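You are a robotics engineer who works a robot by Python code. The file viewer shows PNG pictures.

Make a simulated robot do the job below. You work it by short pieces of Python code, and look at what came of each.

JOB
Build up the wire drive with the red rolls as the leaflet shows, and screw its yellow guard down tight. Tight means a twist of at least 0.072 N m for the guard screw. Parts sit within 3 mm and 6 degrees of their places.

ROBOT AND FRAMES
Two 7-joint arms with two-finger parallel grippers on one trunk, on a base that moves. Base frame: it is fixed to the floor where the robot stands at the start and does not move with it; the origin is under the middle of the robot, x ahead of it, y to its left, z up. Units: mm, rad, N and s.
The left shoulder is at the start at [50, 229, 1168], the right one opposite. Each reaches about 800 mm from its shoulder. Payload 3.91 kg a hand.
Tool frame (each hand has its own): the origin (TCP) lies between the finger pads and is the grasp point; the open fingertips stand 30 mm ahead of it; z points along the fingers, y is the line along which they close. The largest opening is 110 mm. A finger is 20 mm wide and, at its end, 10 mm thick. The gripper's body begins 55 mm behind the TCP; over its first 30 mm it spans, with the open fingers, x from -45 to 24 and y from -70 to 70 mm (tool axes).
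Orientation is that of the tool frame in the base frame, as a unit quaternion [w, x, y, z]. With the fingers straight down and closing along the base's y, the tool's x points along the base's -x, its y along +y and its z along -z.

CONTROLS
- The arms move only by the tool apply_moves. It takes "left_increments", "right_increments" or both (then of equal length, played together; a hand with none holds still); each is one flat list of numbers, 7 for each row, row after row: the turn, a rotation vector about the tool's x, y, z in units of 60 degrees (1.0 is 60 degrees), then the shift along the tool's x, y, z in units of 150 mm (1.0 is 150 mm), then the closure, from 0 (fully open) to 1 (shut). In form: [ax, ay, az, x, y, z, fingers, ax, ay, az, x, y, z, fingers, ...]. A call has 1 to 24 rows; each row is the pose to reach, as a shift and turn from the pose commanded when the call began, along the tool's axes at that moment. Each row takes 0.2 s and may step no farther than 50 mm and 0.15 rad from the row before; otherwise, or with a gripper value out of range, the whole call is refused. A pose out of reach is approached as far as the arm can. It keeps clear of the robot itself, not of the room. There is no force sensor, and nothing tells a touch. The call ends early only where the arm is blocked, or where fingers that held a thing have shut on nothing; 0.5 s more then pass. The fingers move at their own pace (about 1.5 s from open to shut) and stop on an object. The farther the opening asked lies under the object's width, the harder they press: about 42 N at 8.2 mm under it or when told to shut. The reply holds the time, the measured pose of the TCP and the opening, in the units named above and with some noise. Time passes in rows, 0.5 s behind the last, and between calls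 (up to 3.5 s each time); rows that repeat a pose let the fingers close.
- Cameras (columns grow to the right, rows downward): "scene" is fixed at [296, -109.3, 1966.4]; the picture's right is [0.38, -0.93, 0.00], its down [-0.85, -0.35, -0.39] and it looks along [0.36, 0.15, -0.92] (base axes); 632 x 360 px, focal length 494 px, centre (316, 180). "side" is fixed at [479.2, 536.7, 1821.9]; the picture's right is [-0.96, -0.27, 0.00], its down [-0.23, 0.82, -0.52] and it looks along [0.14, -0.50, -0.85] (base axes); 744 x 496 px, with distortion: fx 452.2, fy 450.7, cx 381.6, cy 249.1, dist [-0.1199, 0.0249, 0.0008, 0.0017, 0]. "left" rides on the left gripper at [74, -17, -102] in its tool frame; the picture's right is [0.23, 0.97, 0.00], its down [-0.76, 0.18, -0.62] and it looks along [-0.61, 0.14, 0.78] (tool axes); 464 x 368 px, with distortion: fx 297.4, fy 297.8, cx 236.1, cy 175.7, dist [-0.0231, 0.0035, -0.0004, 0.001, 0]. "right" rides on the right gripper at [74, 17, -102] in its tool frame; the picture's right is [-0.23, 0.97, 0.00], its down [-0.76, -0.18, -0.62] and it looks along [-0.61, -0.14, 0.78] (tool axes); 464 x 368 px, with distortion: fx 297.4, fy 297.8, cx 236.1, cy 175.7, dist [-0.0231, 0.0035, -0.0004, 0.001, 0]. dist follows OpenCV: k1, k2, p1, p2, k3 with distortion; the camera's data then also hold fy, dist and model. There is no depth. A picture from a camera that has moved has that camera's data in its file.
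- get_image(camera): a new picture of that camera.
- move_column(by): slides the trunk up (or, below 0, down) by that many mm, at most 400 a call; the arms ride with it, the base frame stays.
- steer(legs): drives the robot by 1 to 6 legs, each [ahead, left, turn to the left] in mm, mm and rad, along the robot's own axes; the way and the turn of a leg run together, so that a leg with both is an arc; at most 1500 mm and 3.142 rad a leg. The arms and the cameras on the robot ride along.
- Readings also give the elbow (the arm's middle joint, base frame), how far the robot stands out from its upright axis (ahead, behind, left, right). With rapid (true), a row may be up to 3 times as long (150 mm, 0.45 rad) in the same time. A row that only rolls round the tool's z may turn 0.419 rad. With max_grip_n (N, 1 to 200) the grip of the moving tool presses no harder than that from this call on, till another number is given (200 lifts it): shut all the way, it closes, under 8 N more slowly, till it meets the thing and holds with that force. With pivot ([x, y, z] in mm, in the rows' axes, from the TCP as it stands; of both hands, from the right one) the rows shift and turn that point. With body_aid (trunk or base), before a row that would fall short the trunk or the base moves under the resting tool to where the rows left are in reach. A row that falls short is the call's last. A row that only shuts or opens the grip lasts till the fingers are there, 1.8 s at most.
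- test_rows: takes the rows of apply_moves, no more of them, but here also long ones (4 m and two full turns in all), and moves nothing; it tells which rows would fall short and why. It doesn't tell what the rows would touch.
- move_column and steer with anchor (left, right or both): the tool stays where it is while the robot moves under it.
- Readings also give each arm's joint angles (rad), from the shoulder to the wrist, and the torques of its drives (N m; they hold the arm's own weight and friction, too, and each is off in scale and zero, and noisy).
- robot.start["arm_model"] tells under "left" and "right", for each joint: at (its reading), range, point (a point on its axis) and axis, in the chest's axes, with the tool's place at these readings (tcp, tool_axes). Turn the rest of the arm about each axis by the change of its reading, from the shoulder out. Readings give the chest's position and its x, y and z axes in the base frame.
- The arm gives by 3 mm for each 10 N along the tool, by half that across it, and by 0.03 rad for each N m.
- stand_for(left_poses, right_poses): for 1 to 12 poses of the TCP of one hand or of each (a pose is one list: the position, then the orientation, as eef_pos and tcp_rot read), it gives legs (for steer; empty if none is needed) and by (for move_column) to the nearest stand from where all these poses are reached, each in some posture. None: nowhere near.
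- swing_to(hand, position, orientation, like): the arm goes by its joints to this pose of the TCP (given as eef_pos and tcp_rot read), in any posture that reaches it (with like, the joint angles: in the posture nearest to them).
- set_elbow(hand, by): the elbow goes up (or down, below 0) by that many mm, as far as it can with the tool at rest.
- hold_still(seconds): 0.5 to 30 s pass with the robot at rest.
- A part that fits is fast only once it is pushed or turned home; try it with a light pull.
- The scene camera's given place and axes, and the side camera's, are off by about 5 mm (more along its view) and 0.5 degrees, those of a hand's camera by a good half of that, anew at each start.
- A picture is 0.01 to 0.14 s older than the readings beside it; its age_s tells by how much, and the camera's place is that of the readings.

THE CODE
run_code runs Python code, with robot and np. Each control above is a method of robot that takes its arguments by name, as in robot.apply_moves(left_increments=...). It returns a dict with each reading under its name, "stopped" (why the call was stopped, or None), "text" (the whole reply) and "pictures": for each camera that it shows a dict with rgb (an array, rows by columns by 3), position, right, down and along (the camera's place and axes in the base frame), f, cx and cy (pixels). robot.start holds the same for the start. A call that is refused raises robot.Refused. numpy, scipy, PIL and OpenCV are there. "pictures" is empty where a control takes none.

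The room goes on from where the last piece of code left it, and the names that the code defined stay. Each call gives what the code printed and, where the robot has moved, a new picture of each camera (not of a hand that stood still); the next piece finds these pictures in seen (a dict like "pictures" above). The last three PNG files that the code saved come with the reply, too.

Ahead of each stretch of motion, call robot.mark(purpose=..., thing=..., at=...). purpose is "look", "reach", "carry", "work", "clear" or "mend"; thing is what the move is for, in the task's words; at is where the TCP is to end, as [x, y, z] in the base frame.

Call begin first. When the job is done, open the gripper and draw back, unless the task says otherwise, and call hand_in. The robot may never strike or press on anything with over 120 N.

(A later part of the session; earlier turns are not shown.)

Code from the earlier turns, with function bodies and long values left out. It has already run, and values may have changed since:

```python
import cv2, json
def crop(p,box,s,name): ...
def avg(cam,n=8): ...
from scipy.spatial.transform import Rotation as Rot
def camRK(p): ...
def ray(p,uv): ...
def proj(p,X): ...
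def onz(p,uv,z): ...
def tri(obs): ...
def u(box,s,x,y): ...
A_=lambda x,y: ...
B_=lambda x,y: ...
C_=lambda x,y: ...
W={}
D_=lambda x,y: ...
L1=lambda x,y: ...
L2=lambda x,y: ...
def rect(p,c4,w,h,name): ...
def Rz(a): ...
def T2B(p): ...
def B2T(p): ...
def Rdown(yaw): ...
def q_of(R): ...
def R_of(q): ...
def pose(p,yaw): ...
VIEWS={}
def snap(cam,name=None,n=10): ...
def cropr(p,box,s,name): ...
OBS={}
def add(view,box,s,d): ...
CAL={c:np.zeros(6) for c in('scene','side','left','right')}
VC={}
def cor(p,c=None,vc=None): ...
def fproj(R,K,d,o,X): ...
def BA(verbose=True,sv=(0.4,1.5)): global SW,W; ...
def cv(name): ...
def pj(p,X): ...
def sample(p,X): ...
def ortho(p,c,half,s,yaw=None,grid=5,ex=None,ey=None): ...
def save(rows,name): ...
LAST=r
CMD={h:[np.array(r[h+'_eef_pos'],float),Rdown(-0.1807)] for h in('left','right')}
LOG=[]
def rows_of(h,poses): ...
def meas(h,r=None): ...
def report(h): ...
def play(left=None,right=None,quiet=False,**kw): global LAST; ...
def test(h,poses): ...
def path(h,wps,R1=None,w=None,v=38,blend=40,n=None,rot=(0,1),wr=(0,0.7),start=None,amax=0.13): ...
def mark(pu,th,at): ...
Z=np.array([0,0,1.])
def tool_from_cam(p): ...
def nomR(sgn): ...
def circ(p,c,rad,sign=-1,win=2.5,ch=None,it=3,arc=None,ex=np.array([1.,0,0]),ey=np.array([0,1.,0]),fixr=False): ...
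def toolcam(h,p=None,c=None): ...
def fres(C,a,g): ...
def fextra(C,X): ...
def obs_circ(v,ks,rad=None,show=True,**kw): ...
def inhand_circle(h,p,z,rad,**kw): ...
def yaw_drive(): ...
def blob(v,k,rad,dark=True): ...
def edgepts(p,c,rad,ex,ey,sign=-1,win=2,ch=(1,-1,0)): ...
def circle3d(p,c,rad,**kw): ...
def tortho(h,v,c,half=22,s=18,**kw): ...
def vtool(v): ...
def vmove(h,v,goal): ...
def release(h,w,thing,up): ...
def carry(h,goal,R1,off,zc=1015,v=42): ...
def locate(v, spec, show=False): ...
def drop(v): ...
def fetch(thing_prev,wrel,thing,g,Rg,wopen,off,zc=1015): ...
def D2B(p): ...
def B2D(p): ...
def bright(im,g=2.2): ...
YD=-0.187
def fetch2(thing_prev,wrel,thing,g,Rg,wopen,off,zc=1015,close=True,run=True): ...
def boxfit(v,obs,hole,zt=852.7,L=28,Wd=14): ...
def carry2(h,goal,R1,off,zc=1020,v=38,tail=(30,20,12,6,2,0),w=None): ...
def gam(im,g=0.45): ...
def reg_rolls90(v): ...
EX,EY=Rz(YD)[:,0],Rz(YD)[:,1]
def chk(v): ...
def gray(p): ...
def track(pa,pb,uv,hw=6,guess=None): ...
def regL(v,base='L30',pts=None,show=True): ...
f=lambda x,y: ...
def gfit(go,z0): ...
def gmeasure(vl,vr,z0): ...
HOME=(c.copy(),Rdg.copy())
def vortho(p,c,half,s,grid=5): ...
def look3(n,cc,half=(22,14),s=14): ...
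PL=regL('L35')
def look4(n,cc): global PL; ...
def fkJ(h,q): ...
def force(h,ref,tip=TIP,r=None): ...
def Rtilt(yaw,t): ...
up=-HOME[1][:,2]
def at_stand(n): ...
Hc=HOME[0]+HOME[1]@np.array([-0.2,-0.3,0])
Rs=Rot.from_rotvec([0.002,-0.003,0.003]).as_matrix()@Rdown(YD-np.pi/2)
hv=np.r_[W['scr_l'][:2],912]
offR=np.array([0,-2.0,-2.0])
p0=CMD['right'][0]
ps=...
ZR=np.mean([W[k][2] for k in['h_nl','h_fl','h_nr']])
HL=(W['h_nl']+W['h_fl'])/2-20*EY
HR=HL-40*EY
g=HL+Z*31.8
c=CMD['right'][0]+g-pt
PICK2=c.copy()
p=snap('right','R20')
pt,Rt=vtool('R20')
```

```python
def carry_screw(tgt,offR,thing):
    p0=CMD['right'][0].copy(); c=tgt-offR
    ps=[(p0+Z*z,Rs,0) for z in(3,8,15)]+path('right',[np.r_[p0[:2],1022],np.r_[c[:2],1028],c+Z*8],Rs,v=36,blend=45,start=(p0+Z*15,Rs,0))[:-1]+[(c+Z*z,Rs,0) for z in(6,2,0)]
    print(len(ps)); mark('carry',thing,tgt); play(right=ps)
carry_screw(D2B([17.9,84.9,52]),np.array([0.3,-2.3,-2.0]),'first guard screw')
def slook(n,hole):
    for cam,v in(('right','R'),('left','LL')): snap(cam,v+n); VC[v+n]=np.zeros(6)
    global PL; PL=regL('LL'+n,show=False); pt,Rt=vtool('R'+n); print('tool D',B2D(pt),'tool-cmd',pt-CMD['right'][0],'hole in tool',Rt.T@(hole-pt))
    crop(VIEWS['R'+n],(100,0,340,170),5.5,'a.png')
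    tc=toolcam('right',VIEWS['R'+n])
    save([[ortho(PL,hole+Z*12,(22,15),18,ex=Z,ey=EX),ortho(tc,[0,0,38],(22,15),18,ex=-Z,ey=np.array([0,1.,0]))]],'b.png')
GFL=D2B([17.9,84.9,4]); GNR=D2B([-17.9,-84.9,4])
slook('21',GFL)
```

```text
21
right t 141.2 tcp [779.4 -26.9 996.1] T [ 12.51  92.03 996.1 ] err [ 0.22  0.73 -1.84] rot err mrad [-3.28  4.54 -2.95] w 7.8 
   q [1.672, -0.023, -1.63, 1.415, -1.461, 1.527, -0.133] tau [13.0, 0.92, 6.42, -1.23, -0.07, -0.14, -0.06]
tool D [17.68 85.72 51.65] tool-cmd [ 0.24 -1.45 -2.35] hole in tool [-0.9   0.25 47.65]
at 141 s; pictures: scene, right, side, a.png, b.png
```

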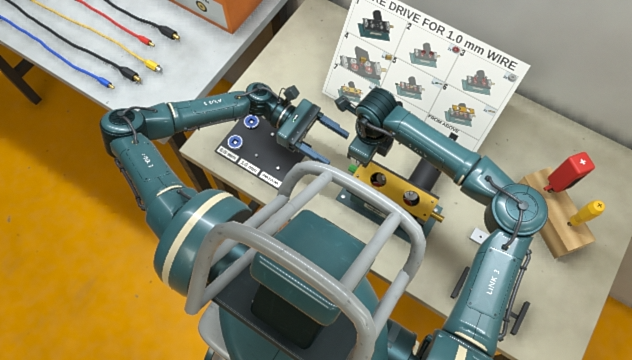

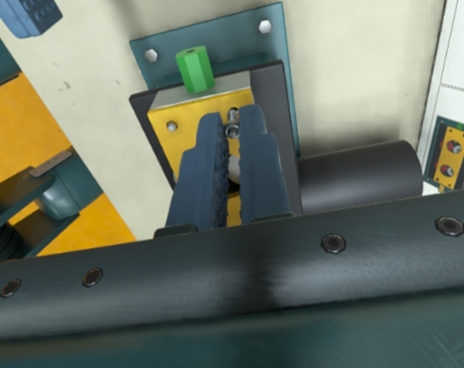

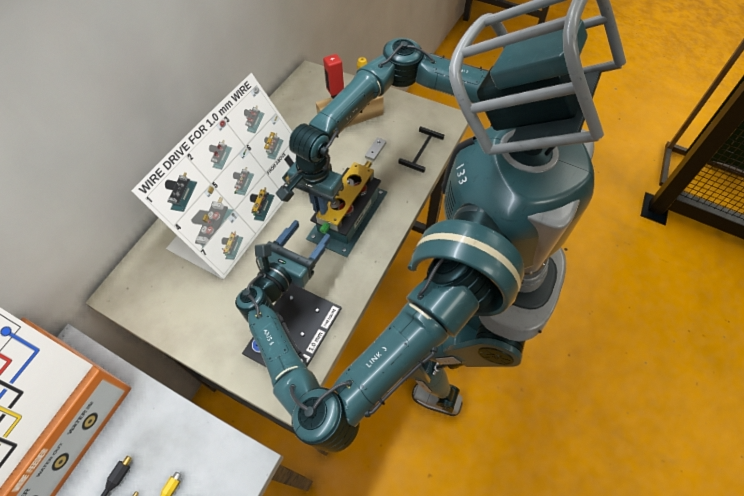

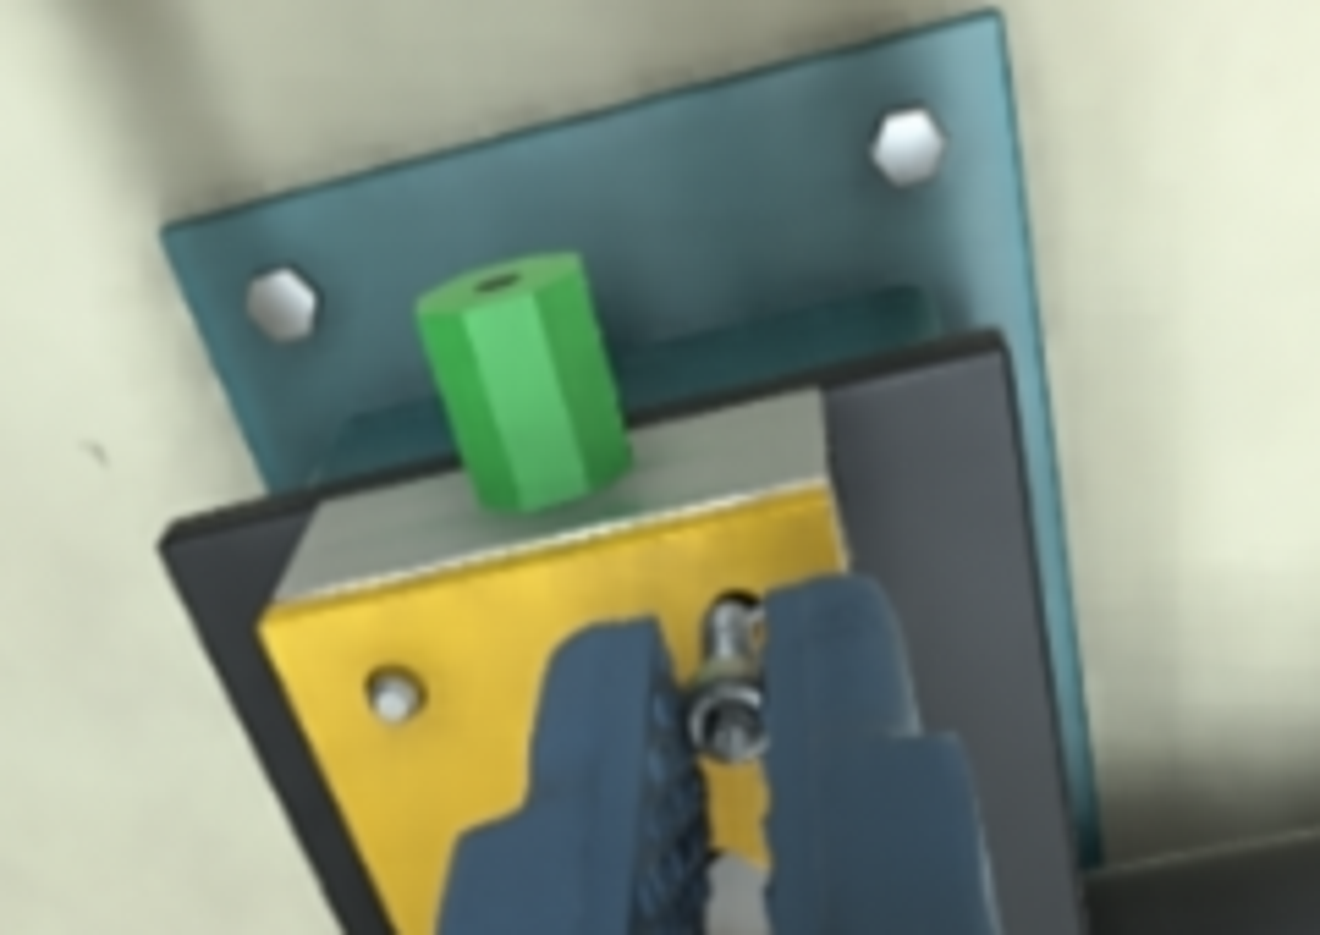

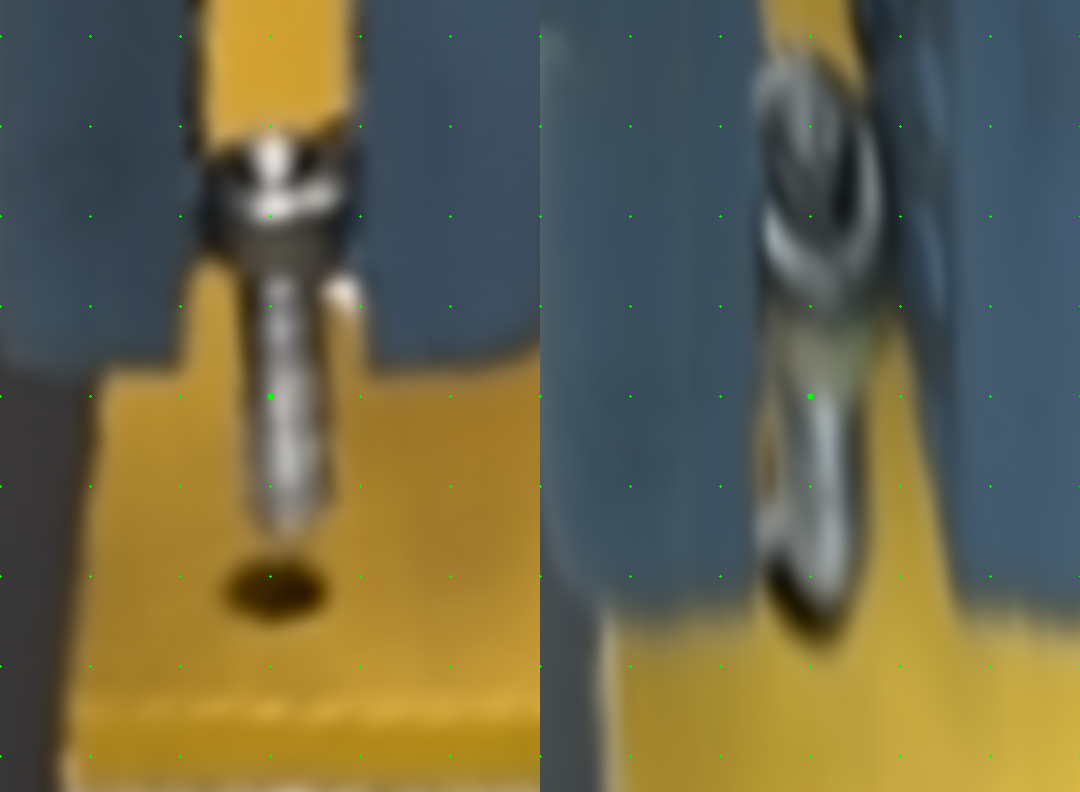

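```python
add('R21',(100,0),5.5,dict(dow_l=(394,702),top_nl=(158,547),top_fl=(1008,350),bolt_nl=(283,306),base_nl=(160,236),blkL_no=(273,603),blkL_fo=(829,482)))
pt,Rt=locate('R21',[]); print(B2D(pt),[(k,(pj(cv('R21'),W[k])[0]-OBS[(v,k)])) for v,k in OBS if v=='R21'])
def big(p,box,s): 
    a=np.asarray(p['rgb']).astype(np.float32)[box[1]:box[3],box[0]:box[2]]; return np.clip(cv2.resize(a,None,fx=s,fy=s,interpolation=cv2.INTER_LANCZOS4),0,255).astype(np.uint8)
save([[gam(big(VIEWS[v],(218,100,250,146),20),0.8) for v in('R20','R21')]],'a.png')
save([[gam(big(VIEWS['LL21'],(186,64,222,116),18),0.8)]],'b.png')
save([[ortho(p_,D2B([0,85,4.5]),(32,14),16,yaw=YD) for p_ in(cv('R21'),PL)]],'c.png')
```

```text
view R21 corr [-0.34  0.39  0.23  0.36  0.3   0.08] tool [778.88 -29.37 995.69] tool-cmd [-0.3  -1.74 -2.26] rot [    0.26     1.99 -1756.05]
[17.2  85.34 51.74] [('dow_l', array([-0.23,  0.74])), ('top_nl', array([-0.11,  0.27])), ('top_fl', array([-0.22,  0.32])), ('bolt_nl', array([-0.04,  0.01])), ('base_nl', array([ 0.24, -0.39])), ('blkL_no', array([ 0.41, -0.13])), ('blkL_fo', array([-0. , -1.1]))]
at 141 s; pictures: a.png, b.png, c.png
```

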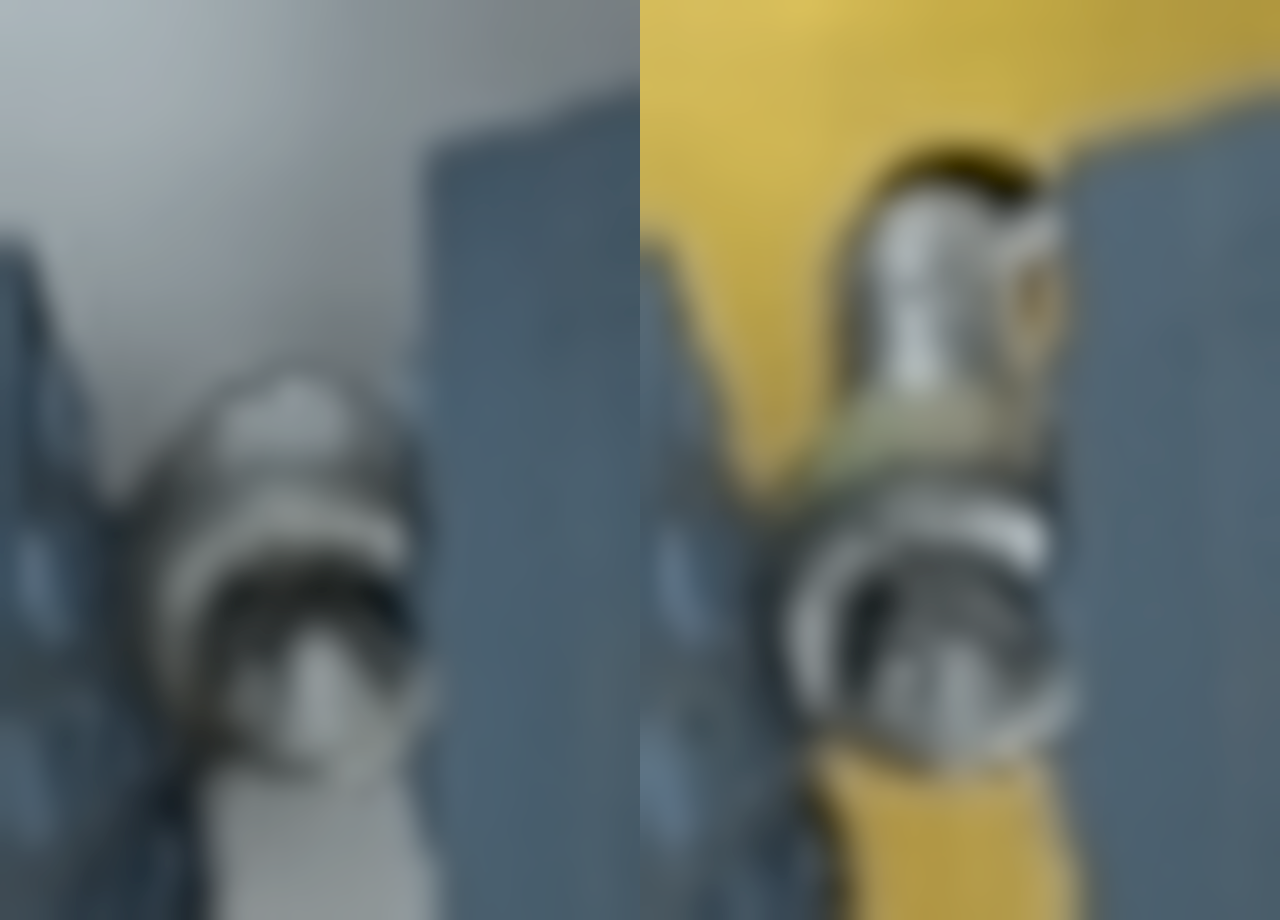

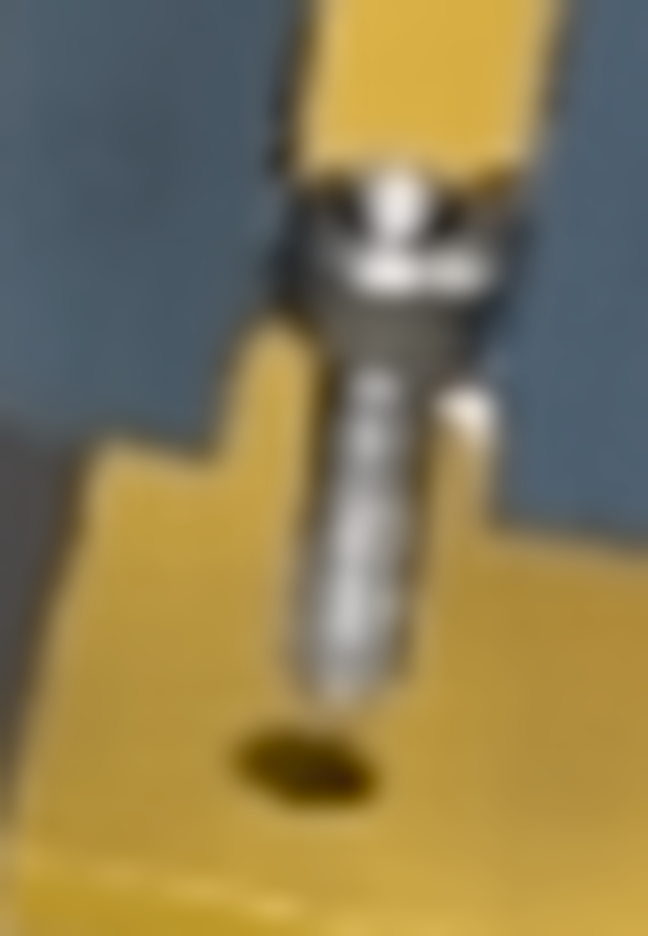

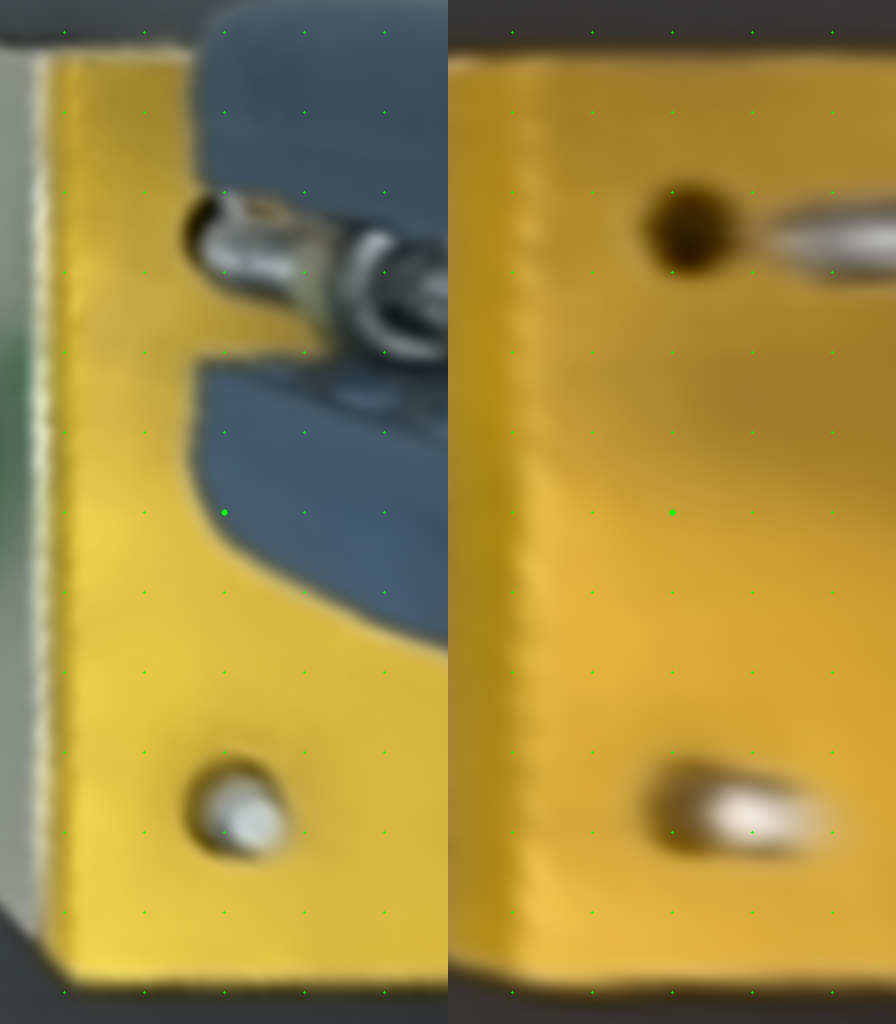

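```python
GFL=D2B([17.6,85.05,5.2]); GNR=D2B([-18.2,-84.9,5.2])
c=CMD['right'][0]+Rz(YD)@np.array([0.8,-1.9,-2.6])
mark('carry','first guard screw',GFL+Z*36)
play(right=[(c,Rs,0)])
def regR(v,base,ks):
    for k in ks:
        b,q=track(VIEWS[base],VIEWS[v],pj(cv(base),W[k])[0],hw=5,guess=pj(cor(VIEWS[v],vc=VC[base]),W[k])[0])
        if q>0.9: OBS[(v,k)]=tuple(b)
        else: print('lost',k,q)
    return locate(v,[])
def slook2(n,hole,base,ks,half=(9,14)):
    for cam,v in(('right','R'),('left','LL')): snap(cam,v+n); VC[v+n]=np.zeros(6)
    global PL; PL=regL('LL'+n,show=False); pt,Rt=regR('R'+n,base,ks); print('tool D',B2D(pt))
    a=np.vstack([ortho(p_,hole,half,22,yaw=YD,grid=2) for p_ in(cv('R'+n),PL)])
    save([[a,ortho(PL,hole+Z*10,(18,12),22,ex=Z,ey=EX,grid=2)]],'b.png')
KS=['dow_l','top_nl','top_fl','bolt_nl','base_nl','blkL_no','blkL_fo']
slook2('22',GFL,'R21',KS); REF=np.mean([l[1]['right_joint torques'] for l in LOG[-2:]],0)
```

```text
right t 141.7 tcp [778.9 -31.2 994.4] T [ 12.82  87.71 994.4 ] err [-0.71 -1.56 -0.94] rot err mrad [-2.    3.   -0.14] w 7.8 
   q [1.669, -0.016, -1.632, 1.422, -1.464, 1.524, -0.133] tau [12.77, 1.42, 6.22, -0.58, -0.08, -0.14, -0.05]
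view R22 corr [-0.55 -0.5   0.26 -1.75 -0.85 -0.03] tool [778.7  -31.44 994.23] tool-cmd [-0.92 -1.8  -1.12] rot [    0.67     0.83 -1755.36]
tool D [17.41 83.26 50.28]
at 142 s; pictures: scene, side, b.png
```

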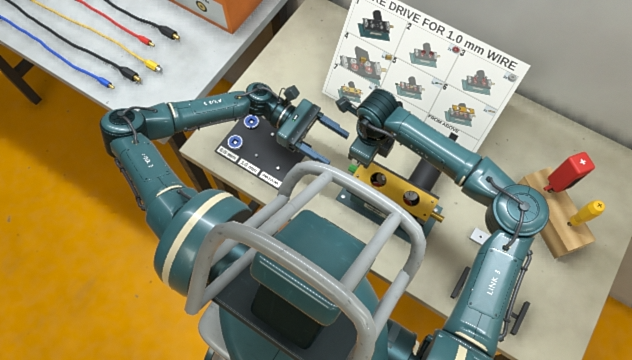

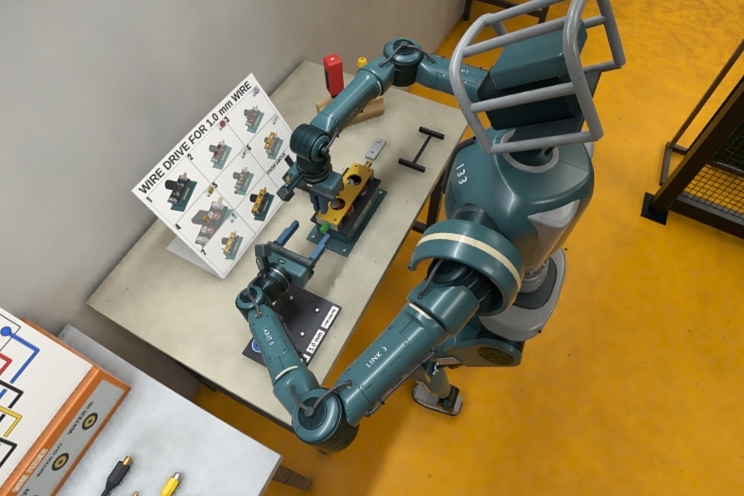

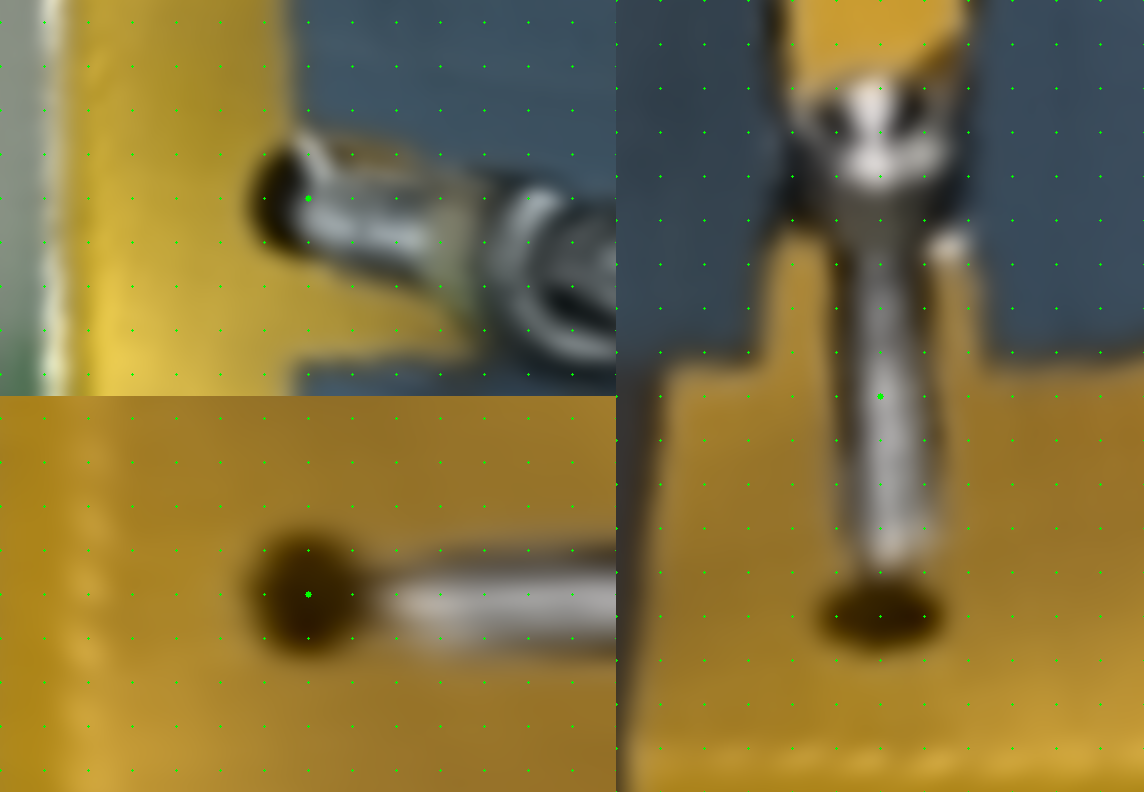

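```python
c=CMD['right'][0]+Rz(YD)@np.array([0.4,-0.15,0])
play(right=[(c-Z*z,Rs,0) for z in(1,2.2,3.4,4.6,6,7.3,8.5)]); force('right',REF,tip=np.array([0,0,40.]))
slook2('23',GFL,'R21',KS)
```

```text
right t 143.3 tcp [780.5 -30.7 984.8] T [ 14.3  88.5 984.8] err [ 0.52 -0.84 -2.04] rot err mrad [-2.    3.   -0.14] w 7.8 
   q [1.655, -0.017, -1.644, 1.419, -1.477, 1.51, -0.134] tau [13.28, 0.88, 6.25, -0.98, -0.07, -0.15, -0.03]
force on tip (robot axes) N [-0.01 -0.05 -0.09]  tau7 0.025
view R23 corr [ 0.53  0.23  0.16  0.02 -0.02 -0.33] tool [779.41 -31.45 984.64] tool-cmd [-0.57 -1.59 -2.2 ] rot [    0.25     1.99 -1756.59]
tool D [18.11 83.39 40.7 ]
at 143 s; pictures: scene, right, side, b.png
```

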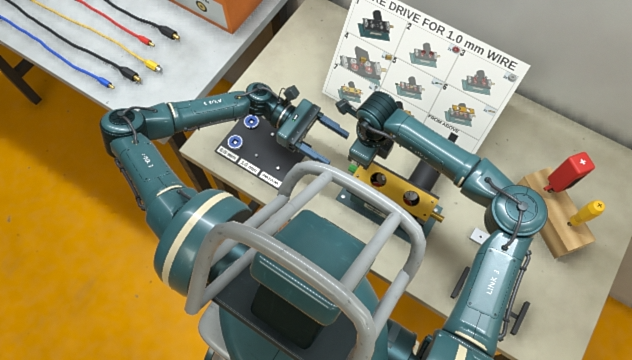

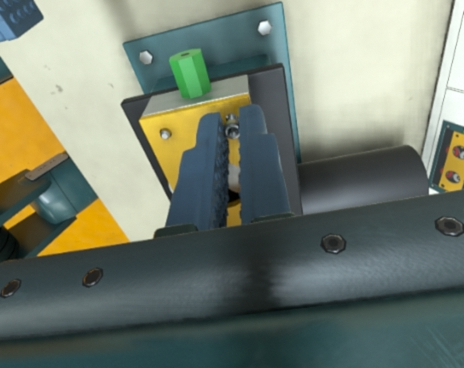

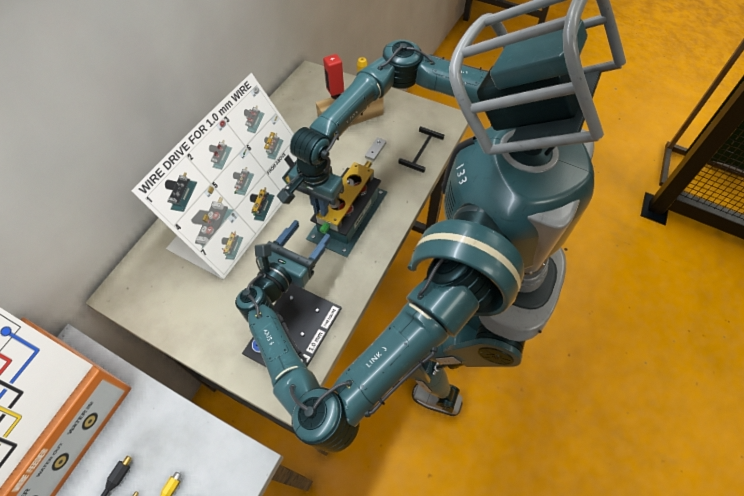

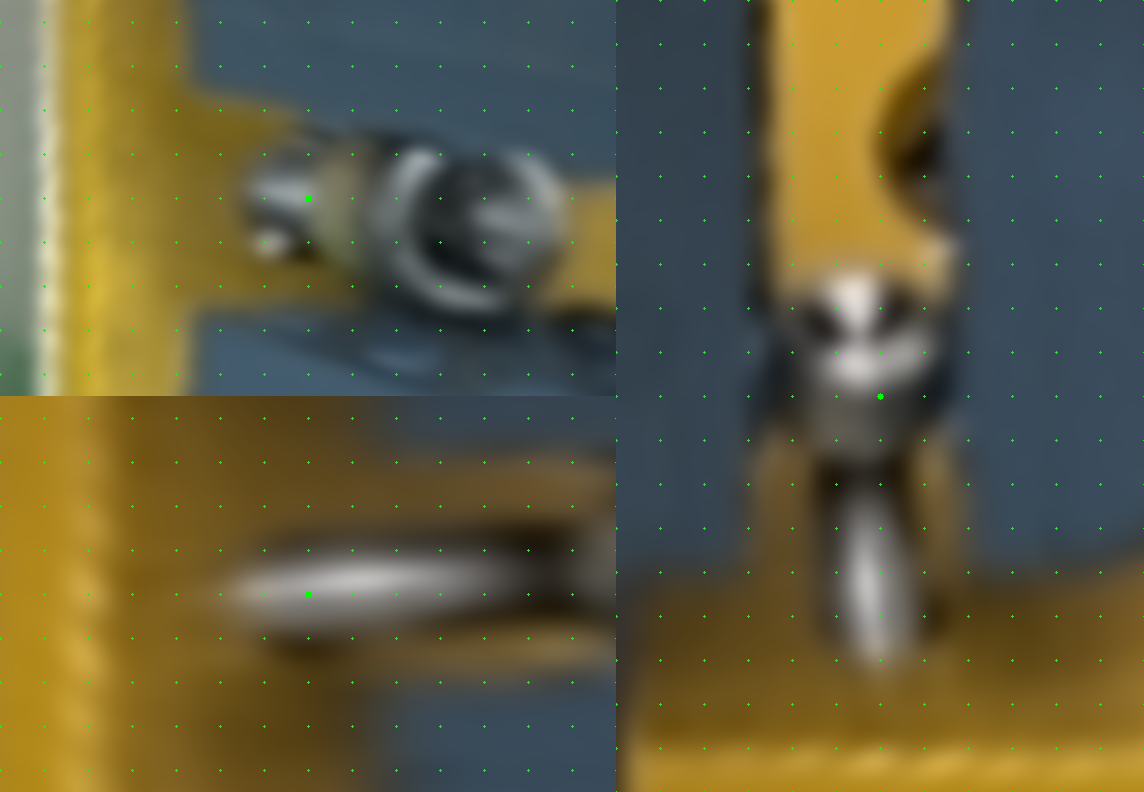

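```python
c=CMD['right'][0]+Rz(YD)@np.array([-0.25,-0.1,0])
play(right=[(c-Z*z,Rs,0) for z in(1.2,2.4)]); force('right',REF,tip=np.array([0,0,40.]))
slook2('24',GFL,'R21',KS)
```

```text
right t 144.1 tcp [779.  -30.1 983.6] T [ 12.71  88.81 983.6 ] err [-0.71 -0.19 -0.84] rot err mrad [-2.    3.   -0.14] w 7.8 
   q [1.651, -0.016, -1.648, 1.422, -1.48, 1.506, -0.133] tau [12.88, 1.52, 6.32, -0.82, -0.04, -0.14, 0.03]
force on tip (robot axes) N [ 0.1   0.05 -0.05]  tau7 0.085
view R24 corr [ 0.34 -0.55  2.01 -0.04  1.1   0.76] tool [779.11 -32.12 982.29] tool-cmd [-0.61 -2.2  -2.16] rot [    0.99     1.23 -1755.3 ]
tool D [17.94 82.68 38.34]
at 144 s; pictures: scene, side, b.png
```

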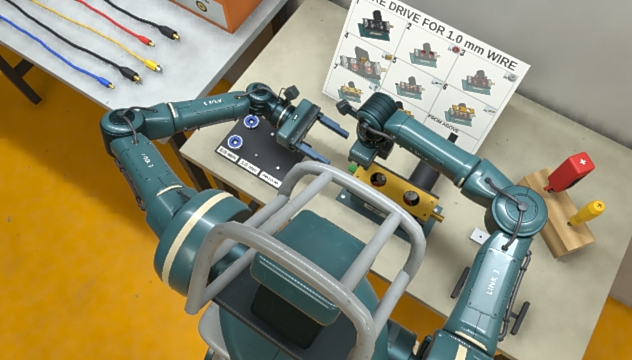

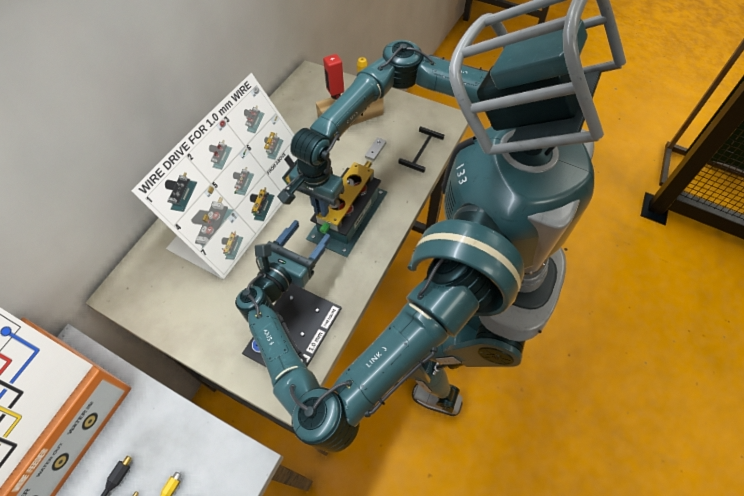

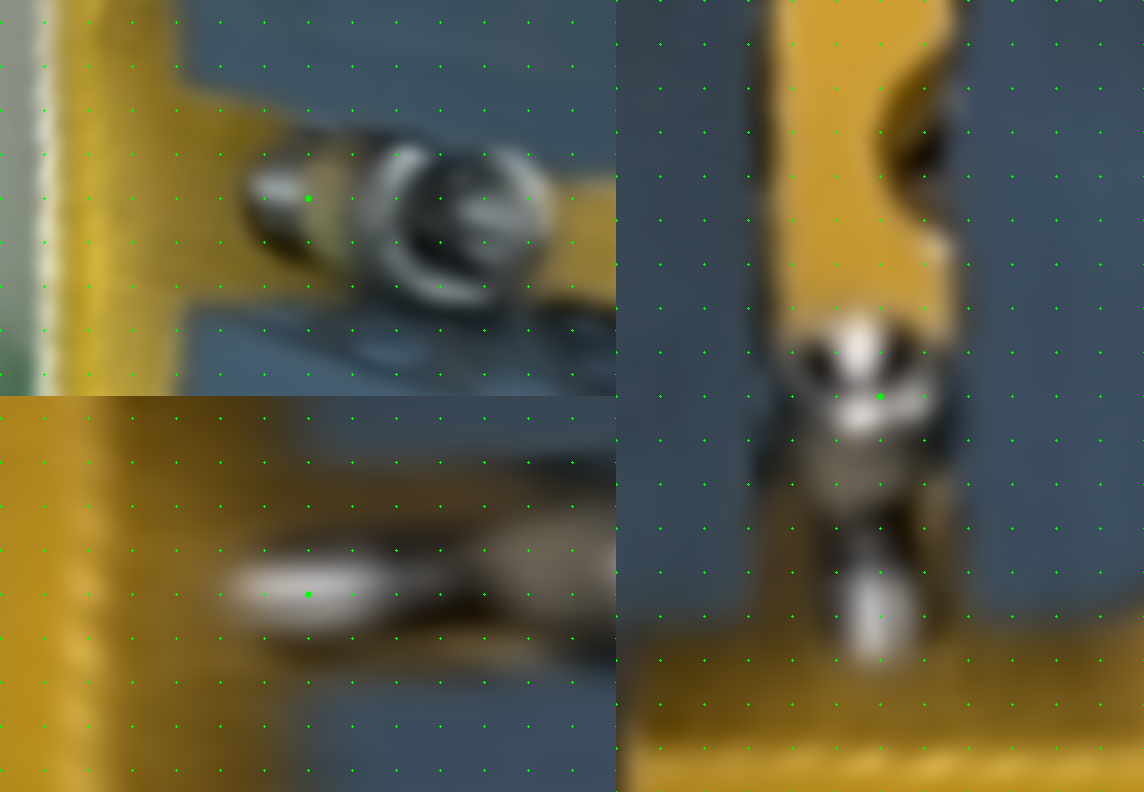

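```python
p0=CMD['right'][0].copy()
mark('clear','first guard screw',p0)
play(right=[(p0,Rs,26)],quiet=True)
c=PICK2-40*EY+Z*14
mark('reach','second guard screw',HR+Z*46)
ps=path('right',[np.r_[p0[:2],1030],np.r_[c[:2],1025],c+Z*18],Rs,v=38,blend=50)[:-1]+[(c+Z*z,Rs,26) for z in(16,8,3,0)]
play(right=ps)
p=snap('right','R25'); VC['R25']=np.zeros(6); crop(p,(160,10,320,190),5,'a.png'); pt,Rt=vtool('R25'); print(pt-CMD['right'][0],Rt.T@(HR-pt))
snap('left','LL25'); PL=regL('LL25',show=False)
save([[ortho(cv('R25'),HR+20*EY,(20,45),13,yaw=YD)]],'c.png')
save([[ortho(PL,GFL+Z*6,(15,12),22,ex=Z,ey=EX,grid=2)]],'b.png')
```

```text
right t 149.0 tcp [ 739.3 -372.4  907.1] T [  37.34 -254.9   907.1 ] err [ 0.11 -0.07 -1.14] rot err mrad [-0.73  1.46 -0.14] w 25.9 
   q [1.51, 0.967, -1.721, 1.857, -1.663, 1.386, -0.663] tau [10.77, 0.67, 6.11, -0.13, -0.11, -0.19, -0.06]
[-1.16 -0.98 -1.88] [ 0.3 -1.2 45.5]
at 149 s; pictures: scene, right, side, a.png, c.png, b.png
```

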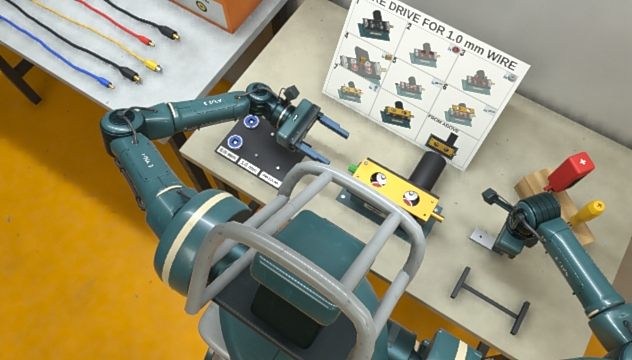

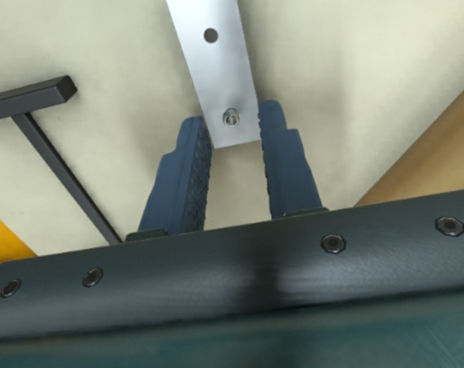

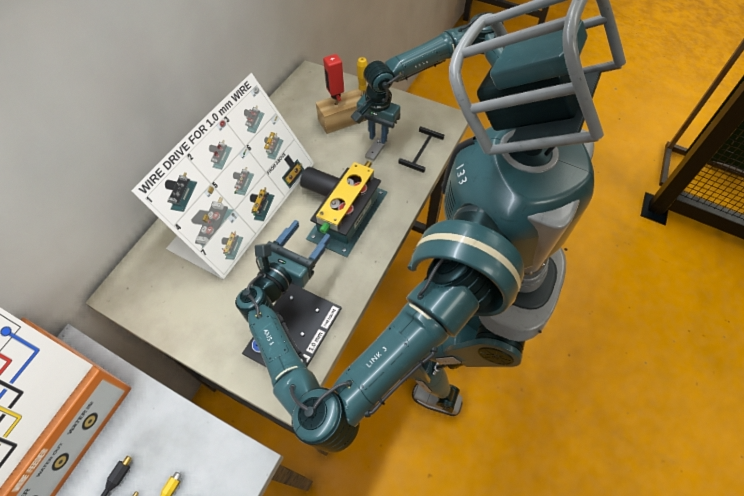

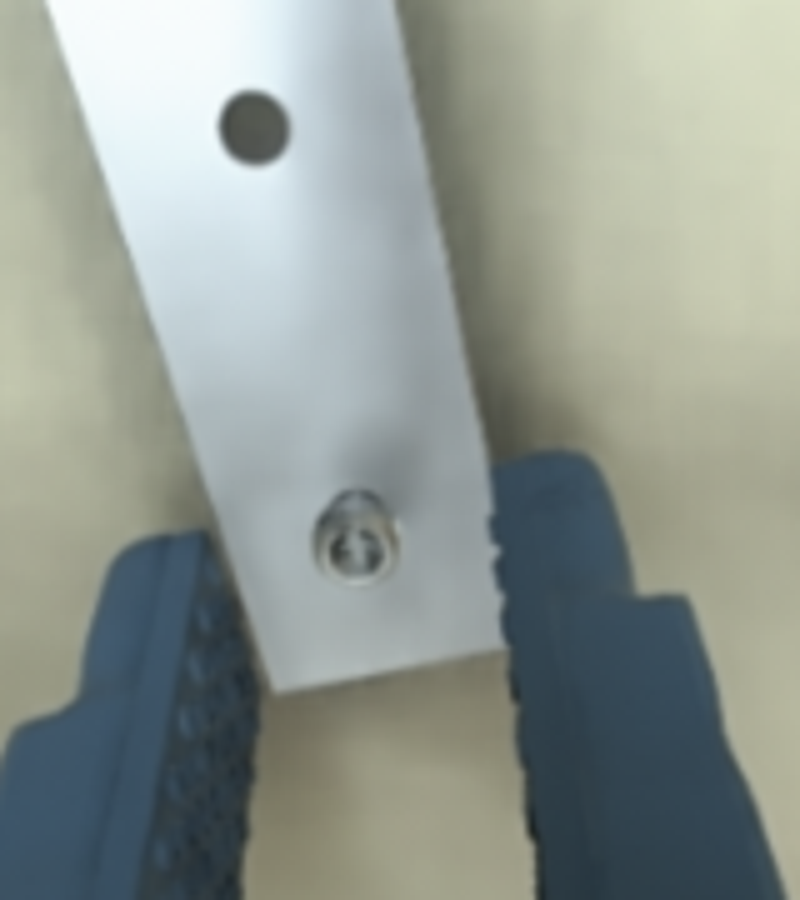

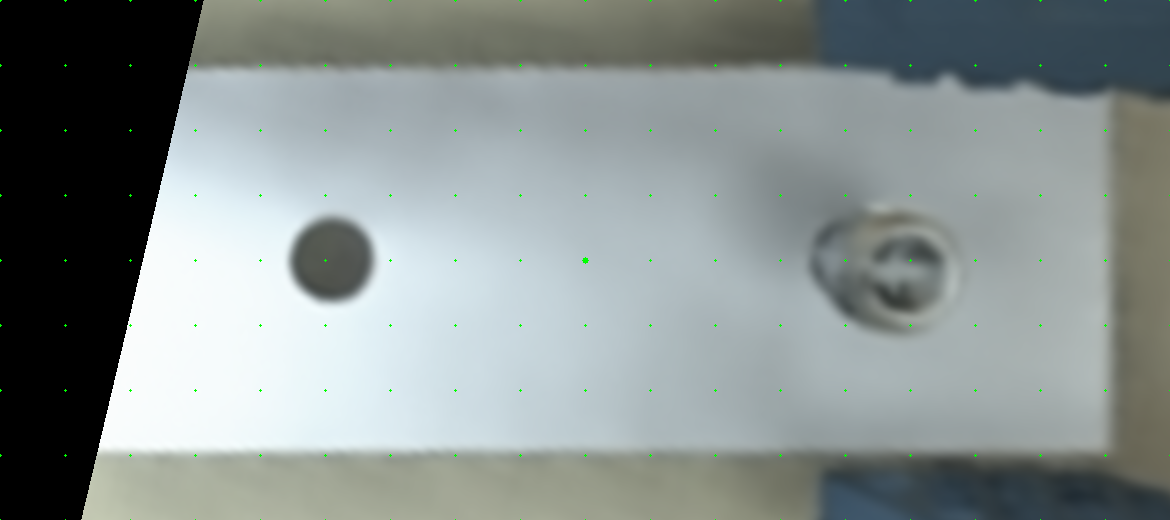

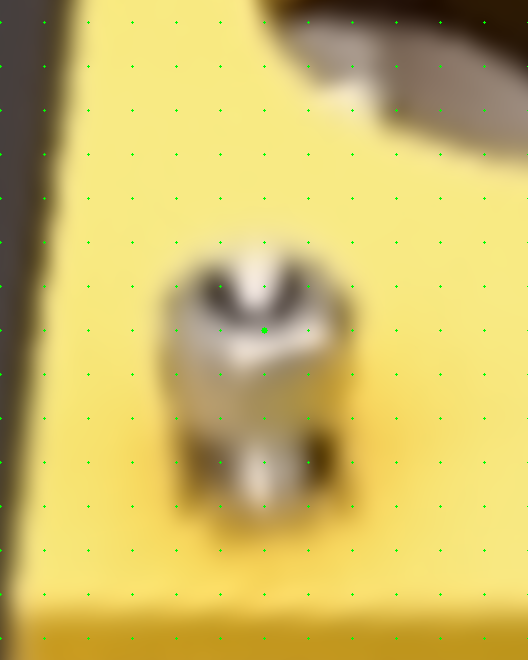

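```python
print(CMD['right'], B2D(CMD['right'][0]))
pt,Rt=vtool('R25'); g=HR-0.5*EY+Z*31.8; c=CMD['right'][0]+g-pt
print(pt,g,c)
print(list(W.keys()))
print(list(VIEWS.keys()))
print(LAST['text'][:1500])
```

```text
[array([ 739.19, -372.33,  908.24]), array([[ 0.18,  0.98,  0.  ],
       [ 0.98, -0.18,  0.  ],
       [ 0.  ,  0.  , -1.  ]])] [  41.97 -259.03  -35.7 ]
[ 738.03 -373.31  906.36] [ 736.9  -373.23  892.66] [ 738.07 -372.25  894.54]
['base_nl', 'base_nr', 'bolt_nl', 'bolt_nr', 'top_nl', 'top_nr', 'top_fl', 'hole_fl', 'hole_nl', 'hole_fr', 'hole_nr', 'sq_l', 'sq_r', 'pin_l', 'pin_r', 'g_fl', 'g_nl', 'g_fr', 'g_nr', 'scr_l', 'scr_r', 'red_top', 'yel_top', 'yel_hole', 'red_hole', 'red_f', 'red_n', 'blue_f', 'blue_n', 'wh_f', 'wh_n', 'brass', 'green', 'tip', 'brd_fl', 'brd_nl', 'brd_nr', 'brd_fr', 'lf_tr', 'lf_br', 'lf_bl', 'tab_nl', 'lf_tl', 'win_l', 'win_r', 'roll_r', 'roll_l', 'dow_l', 'blkL_no', 'blkL_ni', 'blkL_fo', 'blkL_fi', 'blkR_no', 'blkR_ni', 'blkR_fo', 'dow_r', 'prs_r', 'brass_t', 'tip2', 'spot', 'prs_l', 'h_nl', 'h_fl', 'h_nr', 'h_fr']
['SC', 'SD', 'L0', 'R0', 'L1', 'L2', 'L3', 'R1', 'L4', 'L5', 'L6', 'L7', 'L8', 'L9', 'L10', 'L11', 'L12', 'L13', 'L14', 'L15', 'L16', 'L17', 'L18', 'L19', 'L20', 'L21', 'L22', 'L23', 'SC2', 'SD2', 'L24', 'L25', 'L26', 'L27', 'L28', 'L30', 'R2', 'R3', 'L31', 'L32', 'R4', 'L33', 'R5', 'R6', 'L34', 'R7', 'SD3', 'R8', 'SD4', 'SC4', 'R9', 'SC9', 'SD9', 'L35', 'R10', 'SC10', 'SD10', 'LL10', 'R11', 'SC11', 'SD11', 'LL11', 'R12', 'SC12', 'SD12', 'LL12', 'R13', 'SC13', 'SD13', 'LL13', 'R14', 'SC14', 'SD14', 'LL14', 'R15', 'SC15', 'SD15', 'LL15', 'R16', 'SC16', 'SD16', 'LL16', 'R17', 'SC17', 'SD17', 'R18', 'R19', 'R20', 'R21', 'LL21', 'R22', 'LL22', 'R23', 'LL23', 'R24', 'LL24', 'R25', 'LL25']
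clock: 149.0
left_eef_pos: [780.2, 65.9, 981.7]
left_tcp_rot: [-0.514, -0.473, 0.574, -0.428]
left_width: 70.9
left_joint angles: [0.887, 1.208, -1.265, 1.773, -0.246, 1.002, -1.845]
left_joint torques: [7.06, 6.21, 5.88, 1.43, 1.18, 0.27, -0.01]
left_elbow: [590.6, 434.6, 1091.9]
right_eef_pos: [739.3, -372.4, 907.1]
right_tcp_rot: [0.0, 0.769, 0.639, 0.001]
right_width: 25.9
right_joint angles: [1.51, 0.967, -1.721, 1.857, -1.663, 1.386, -0.663]
right_joint torques: [10.77, 0.67, 6.11, -0.13, -0.11, -0.19, -0.06]
right_elbow: [504.1, -554.0, 1152.0]
right joints allow a turn about the tool's z of: [3.665, -2.269]
trunk travel left (down, up): [-388.0, 115.0]
robot x, y, heading: [350.3, -44.4, -0.181]
stands out: [497.0, 295.0, 577.0, 538.0]
chest position: [349.4, -43.4, 1168.3]
chest axes: [[0.9837, -0.1798, 0.0], [0.1798, 0.9837, 0.0], [0.0, 0.0, 1.0]]
at 149 s; pictures: none, as the robot has not moved
```

```python
mark('reach','second guard screw',g)
play(right=[(c+Z*z,Rs,26) for z in(10,5,1.5,0)]+[(c,Rs,0)],max_grip_n=22)
snap('right','R26'); VC['R26']=np.zeros(6); crop(VIEWS['R26'],(100,0,340,170),5.5,'a.png')
```

```text
right t 151.2 tcp [ 738.  -372.5  894.3] T [  36.08 -255.24  894.3 ] err [-0.07 -0.25 -0.24] rot err mrad [-0.73  1.46 -0.14] w 8.1 
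   q [1.482, 0.967, -1.731, 1.852, -1.686, 1.36, -0.663] tau [10.72, 1.71, 6.26, 0.05, -0.01, -0.15, -0.09]
at 151 s; pictures: scene, right, side, a.png
```

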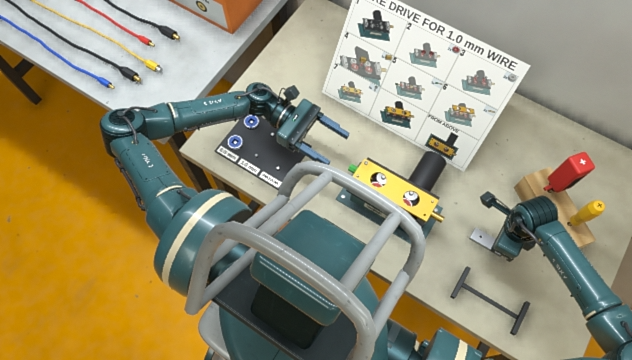

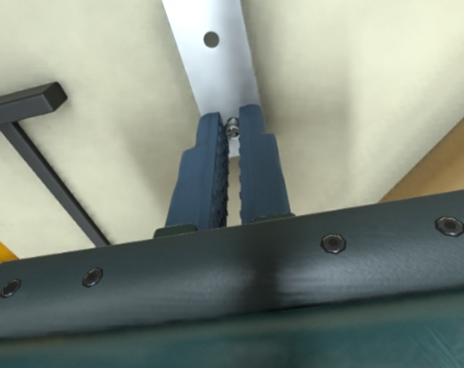

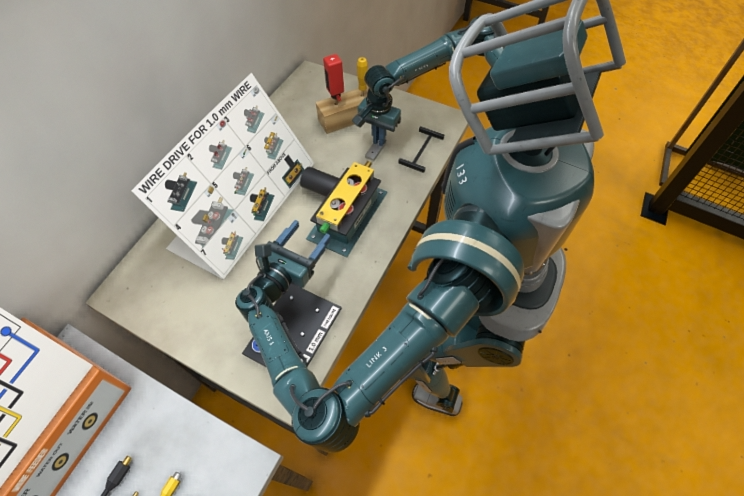

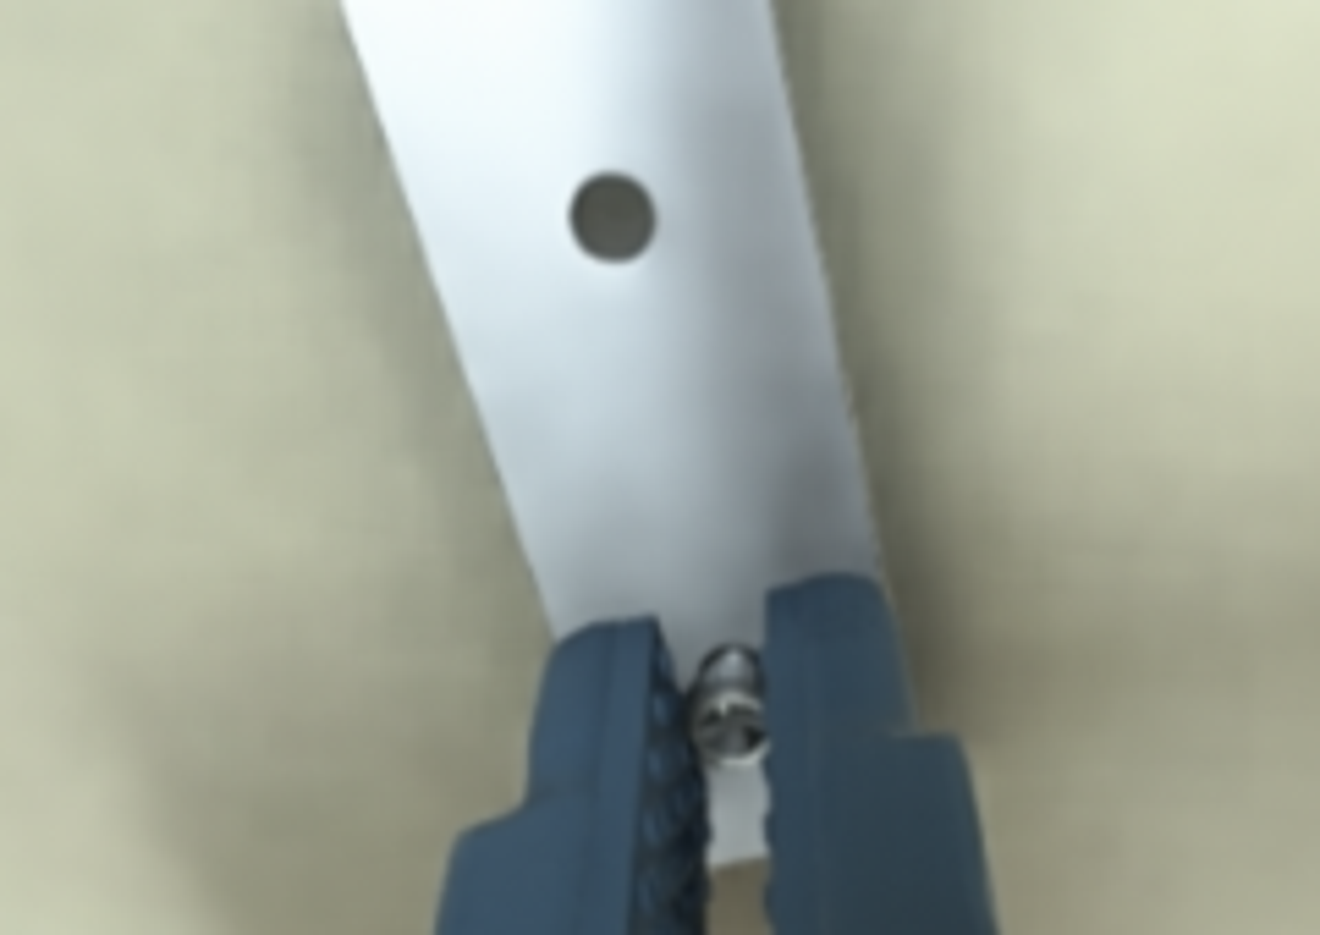

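```python
carry_screw(D2B([-18,-85,52]), np.array([-0.2,-1.8,-2.0]),'second guard screw')
REF=np.array(LAST['right_joint torques'])
slook('27',GNR)
```

```text
18
right t 155.2 tcp [ 711.9 -189.1  995.8] T [-23.66 -79.89 995.8 ] err [-0.92 -0.71 -2.14] rot err mrad [-0.73  1.46 -0.14] w 8.1 
   q [1.693, 0.546, -1.644, 1.997, -1.482, 1.517, -0.12] tau [11.83, 0.5, 6.11, -0.76, -0.09, -0.12, -0.04]
tool D [-19.48 -84.29  52.3 ] tool-cmd [-1.52 -0.83 -1.7 ] hole in tool [-0.69  1.18 47.1 ]
at 155 s; pictures: scene, right, side, a.png, b.png
```

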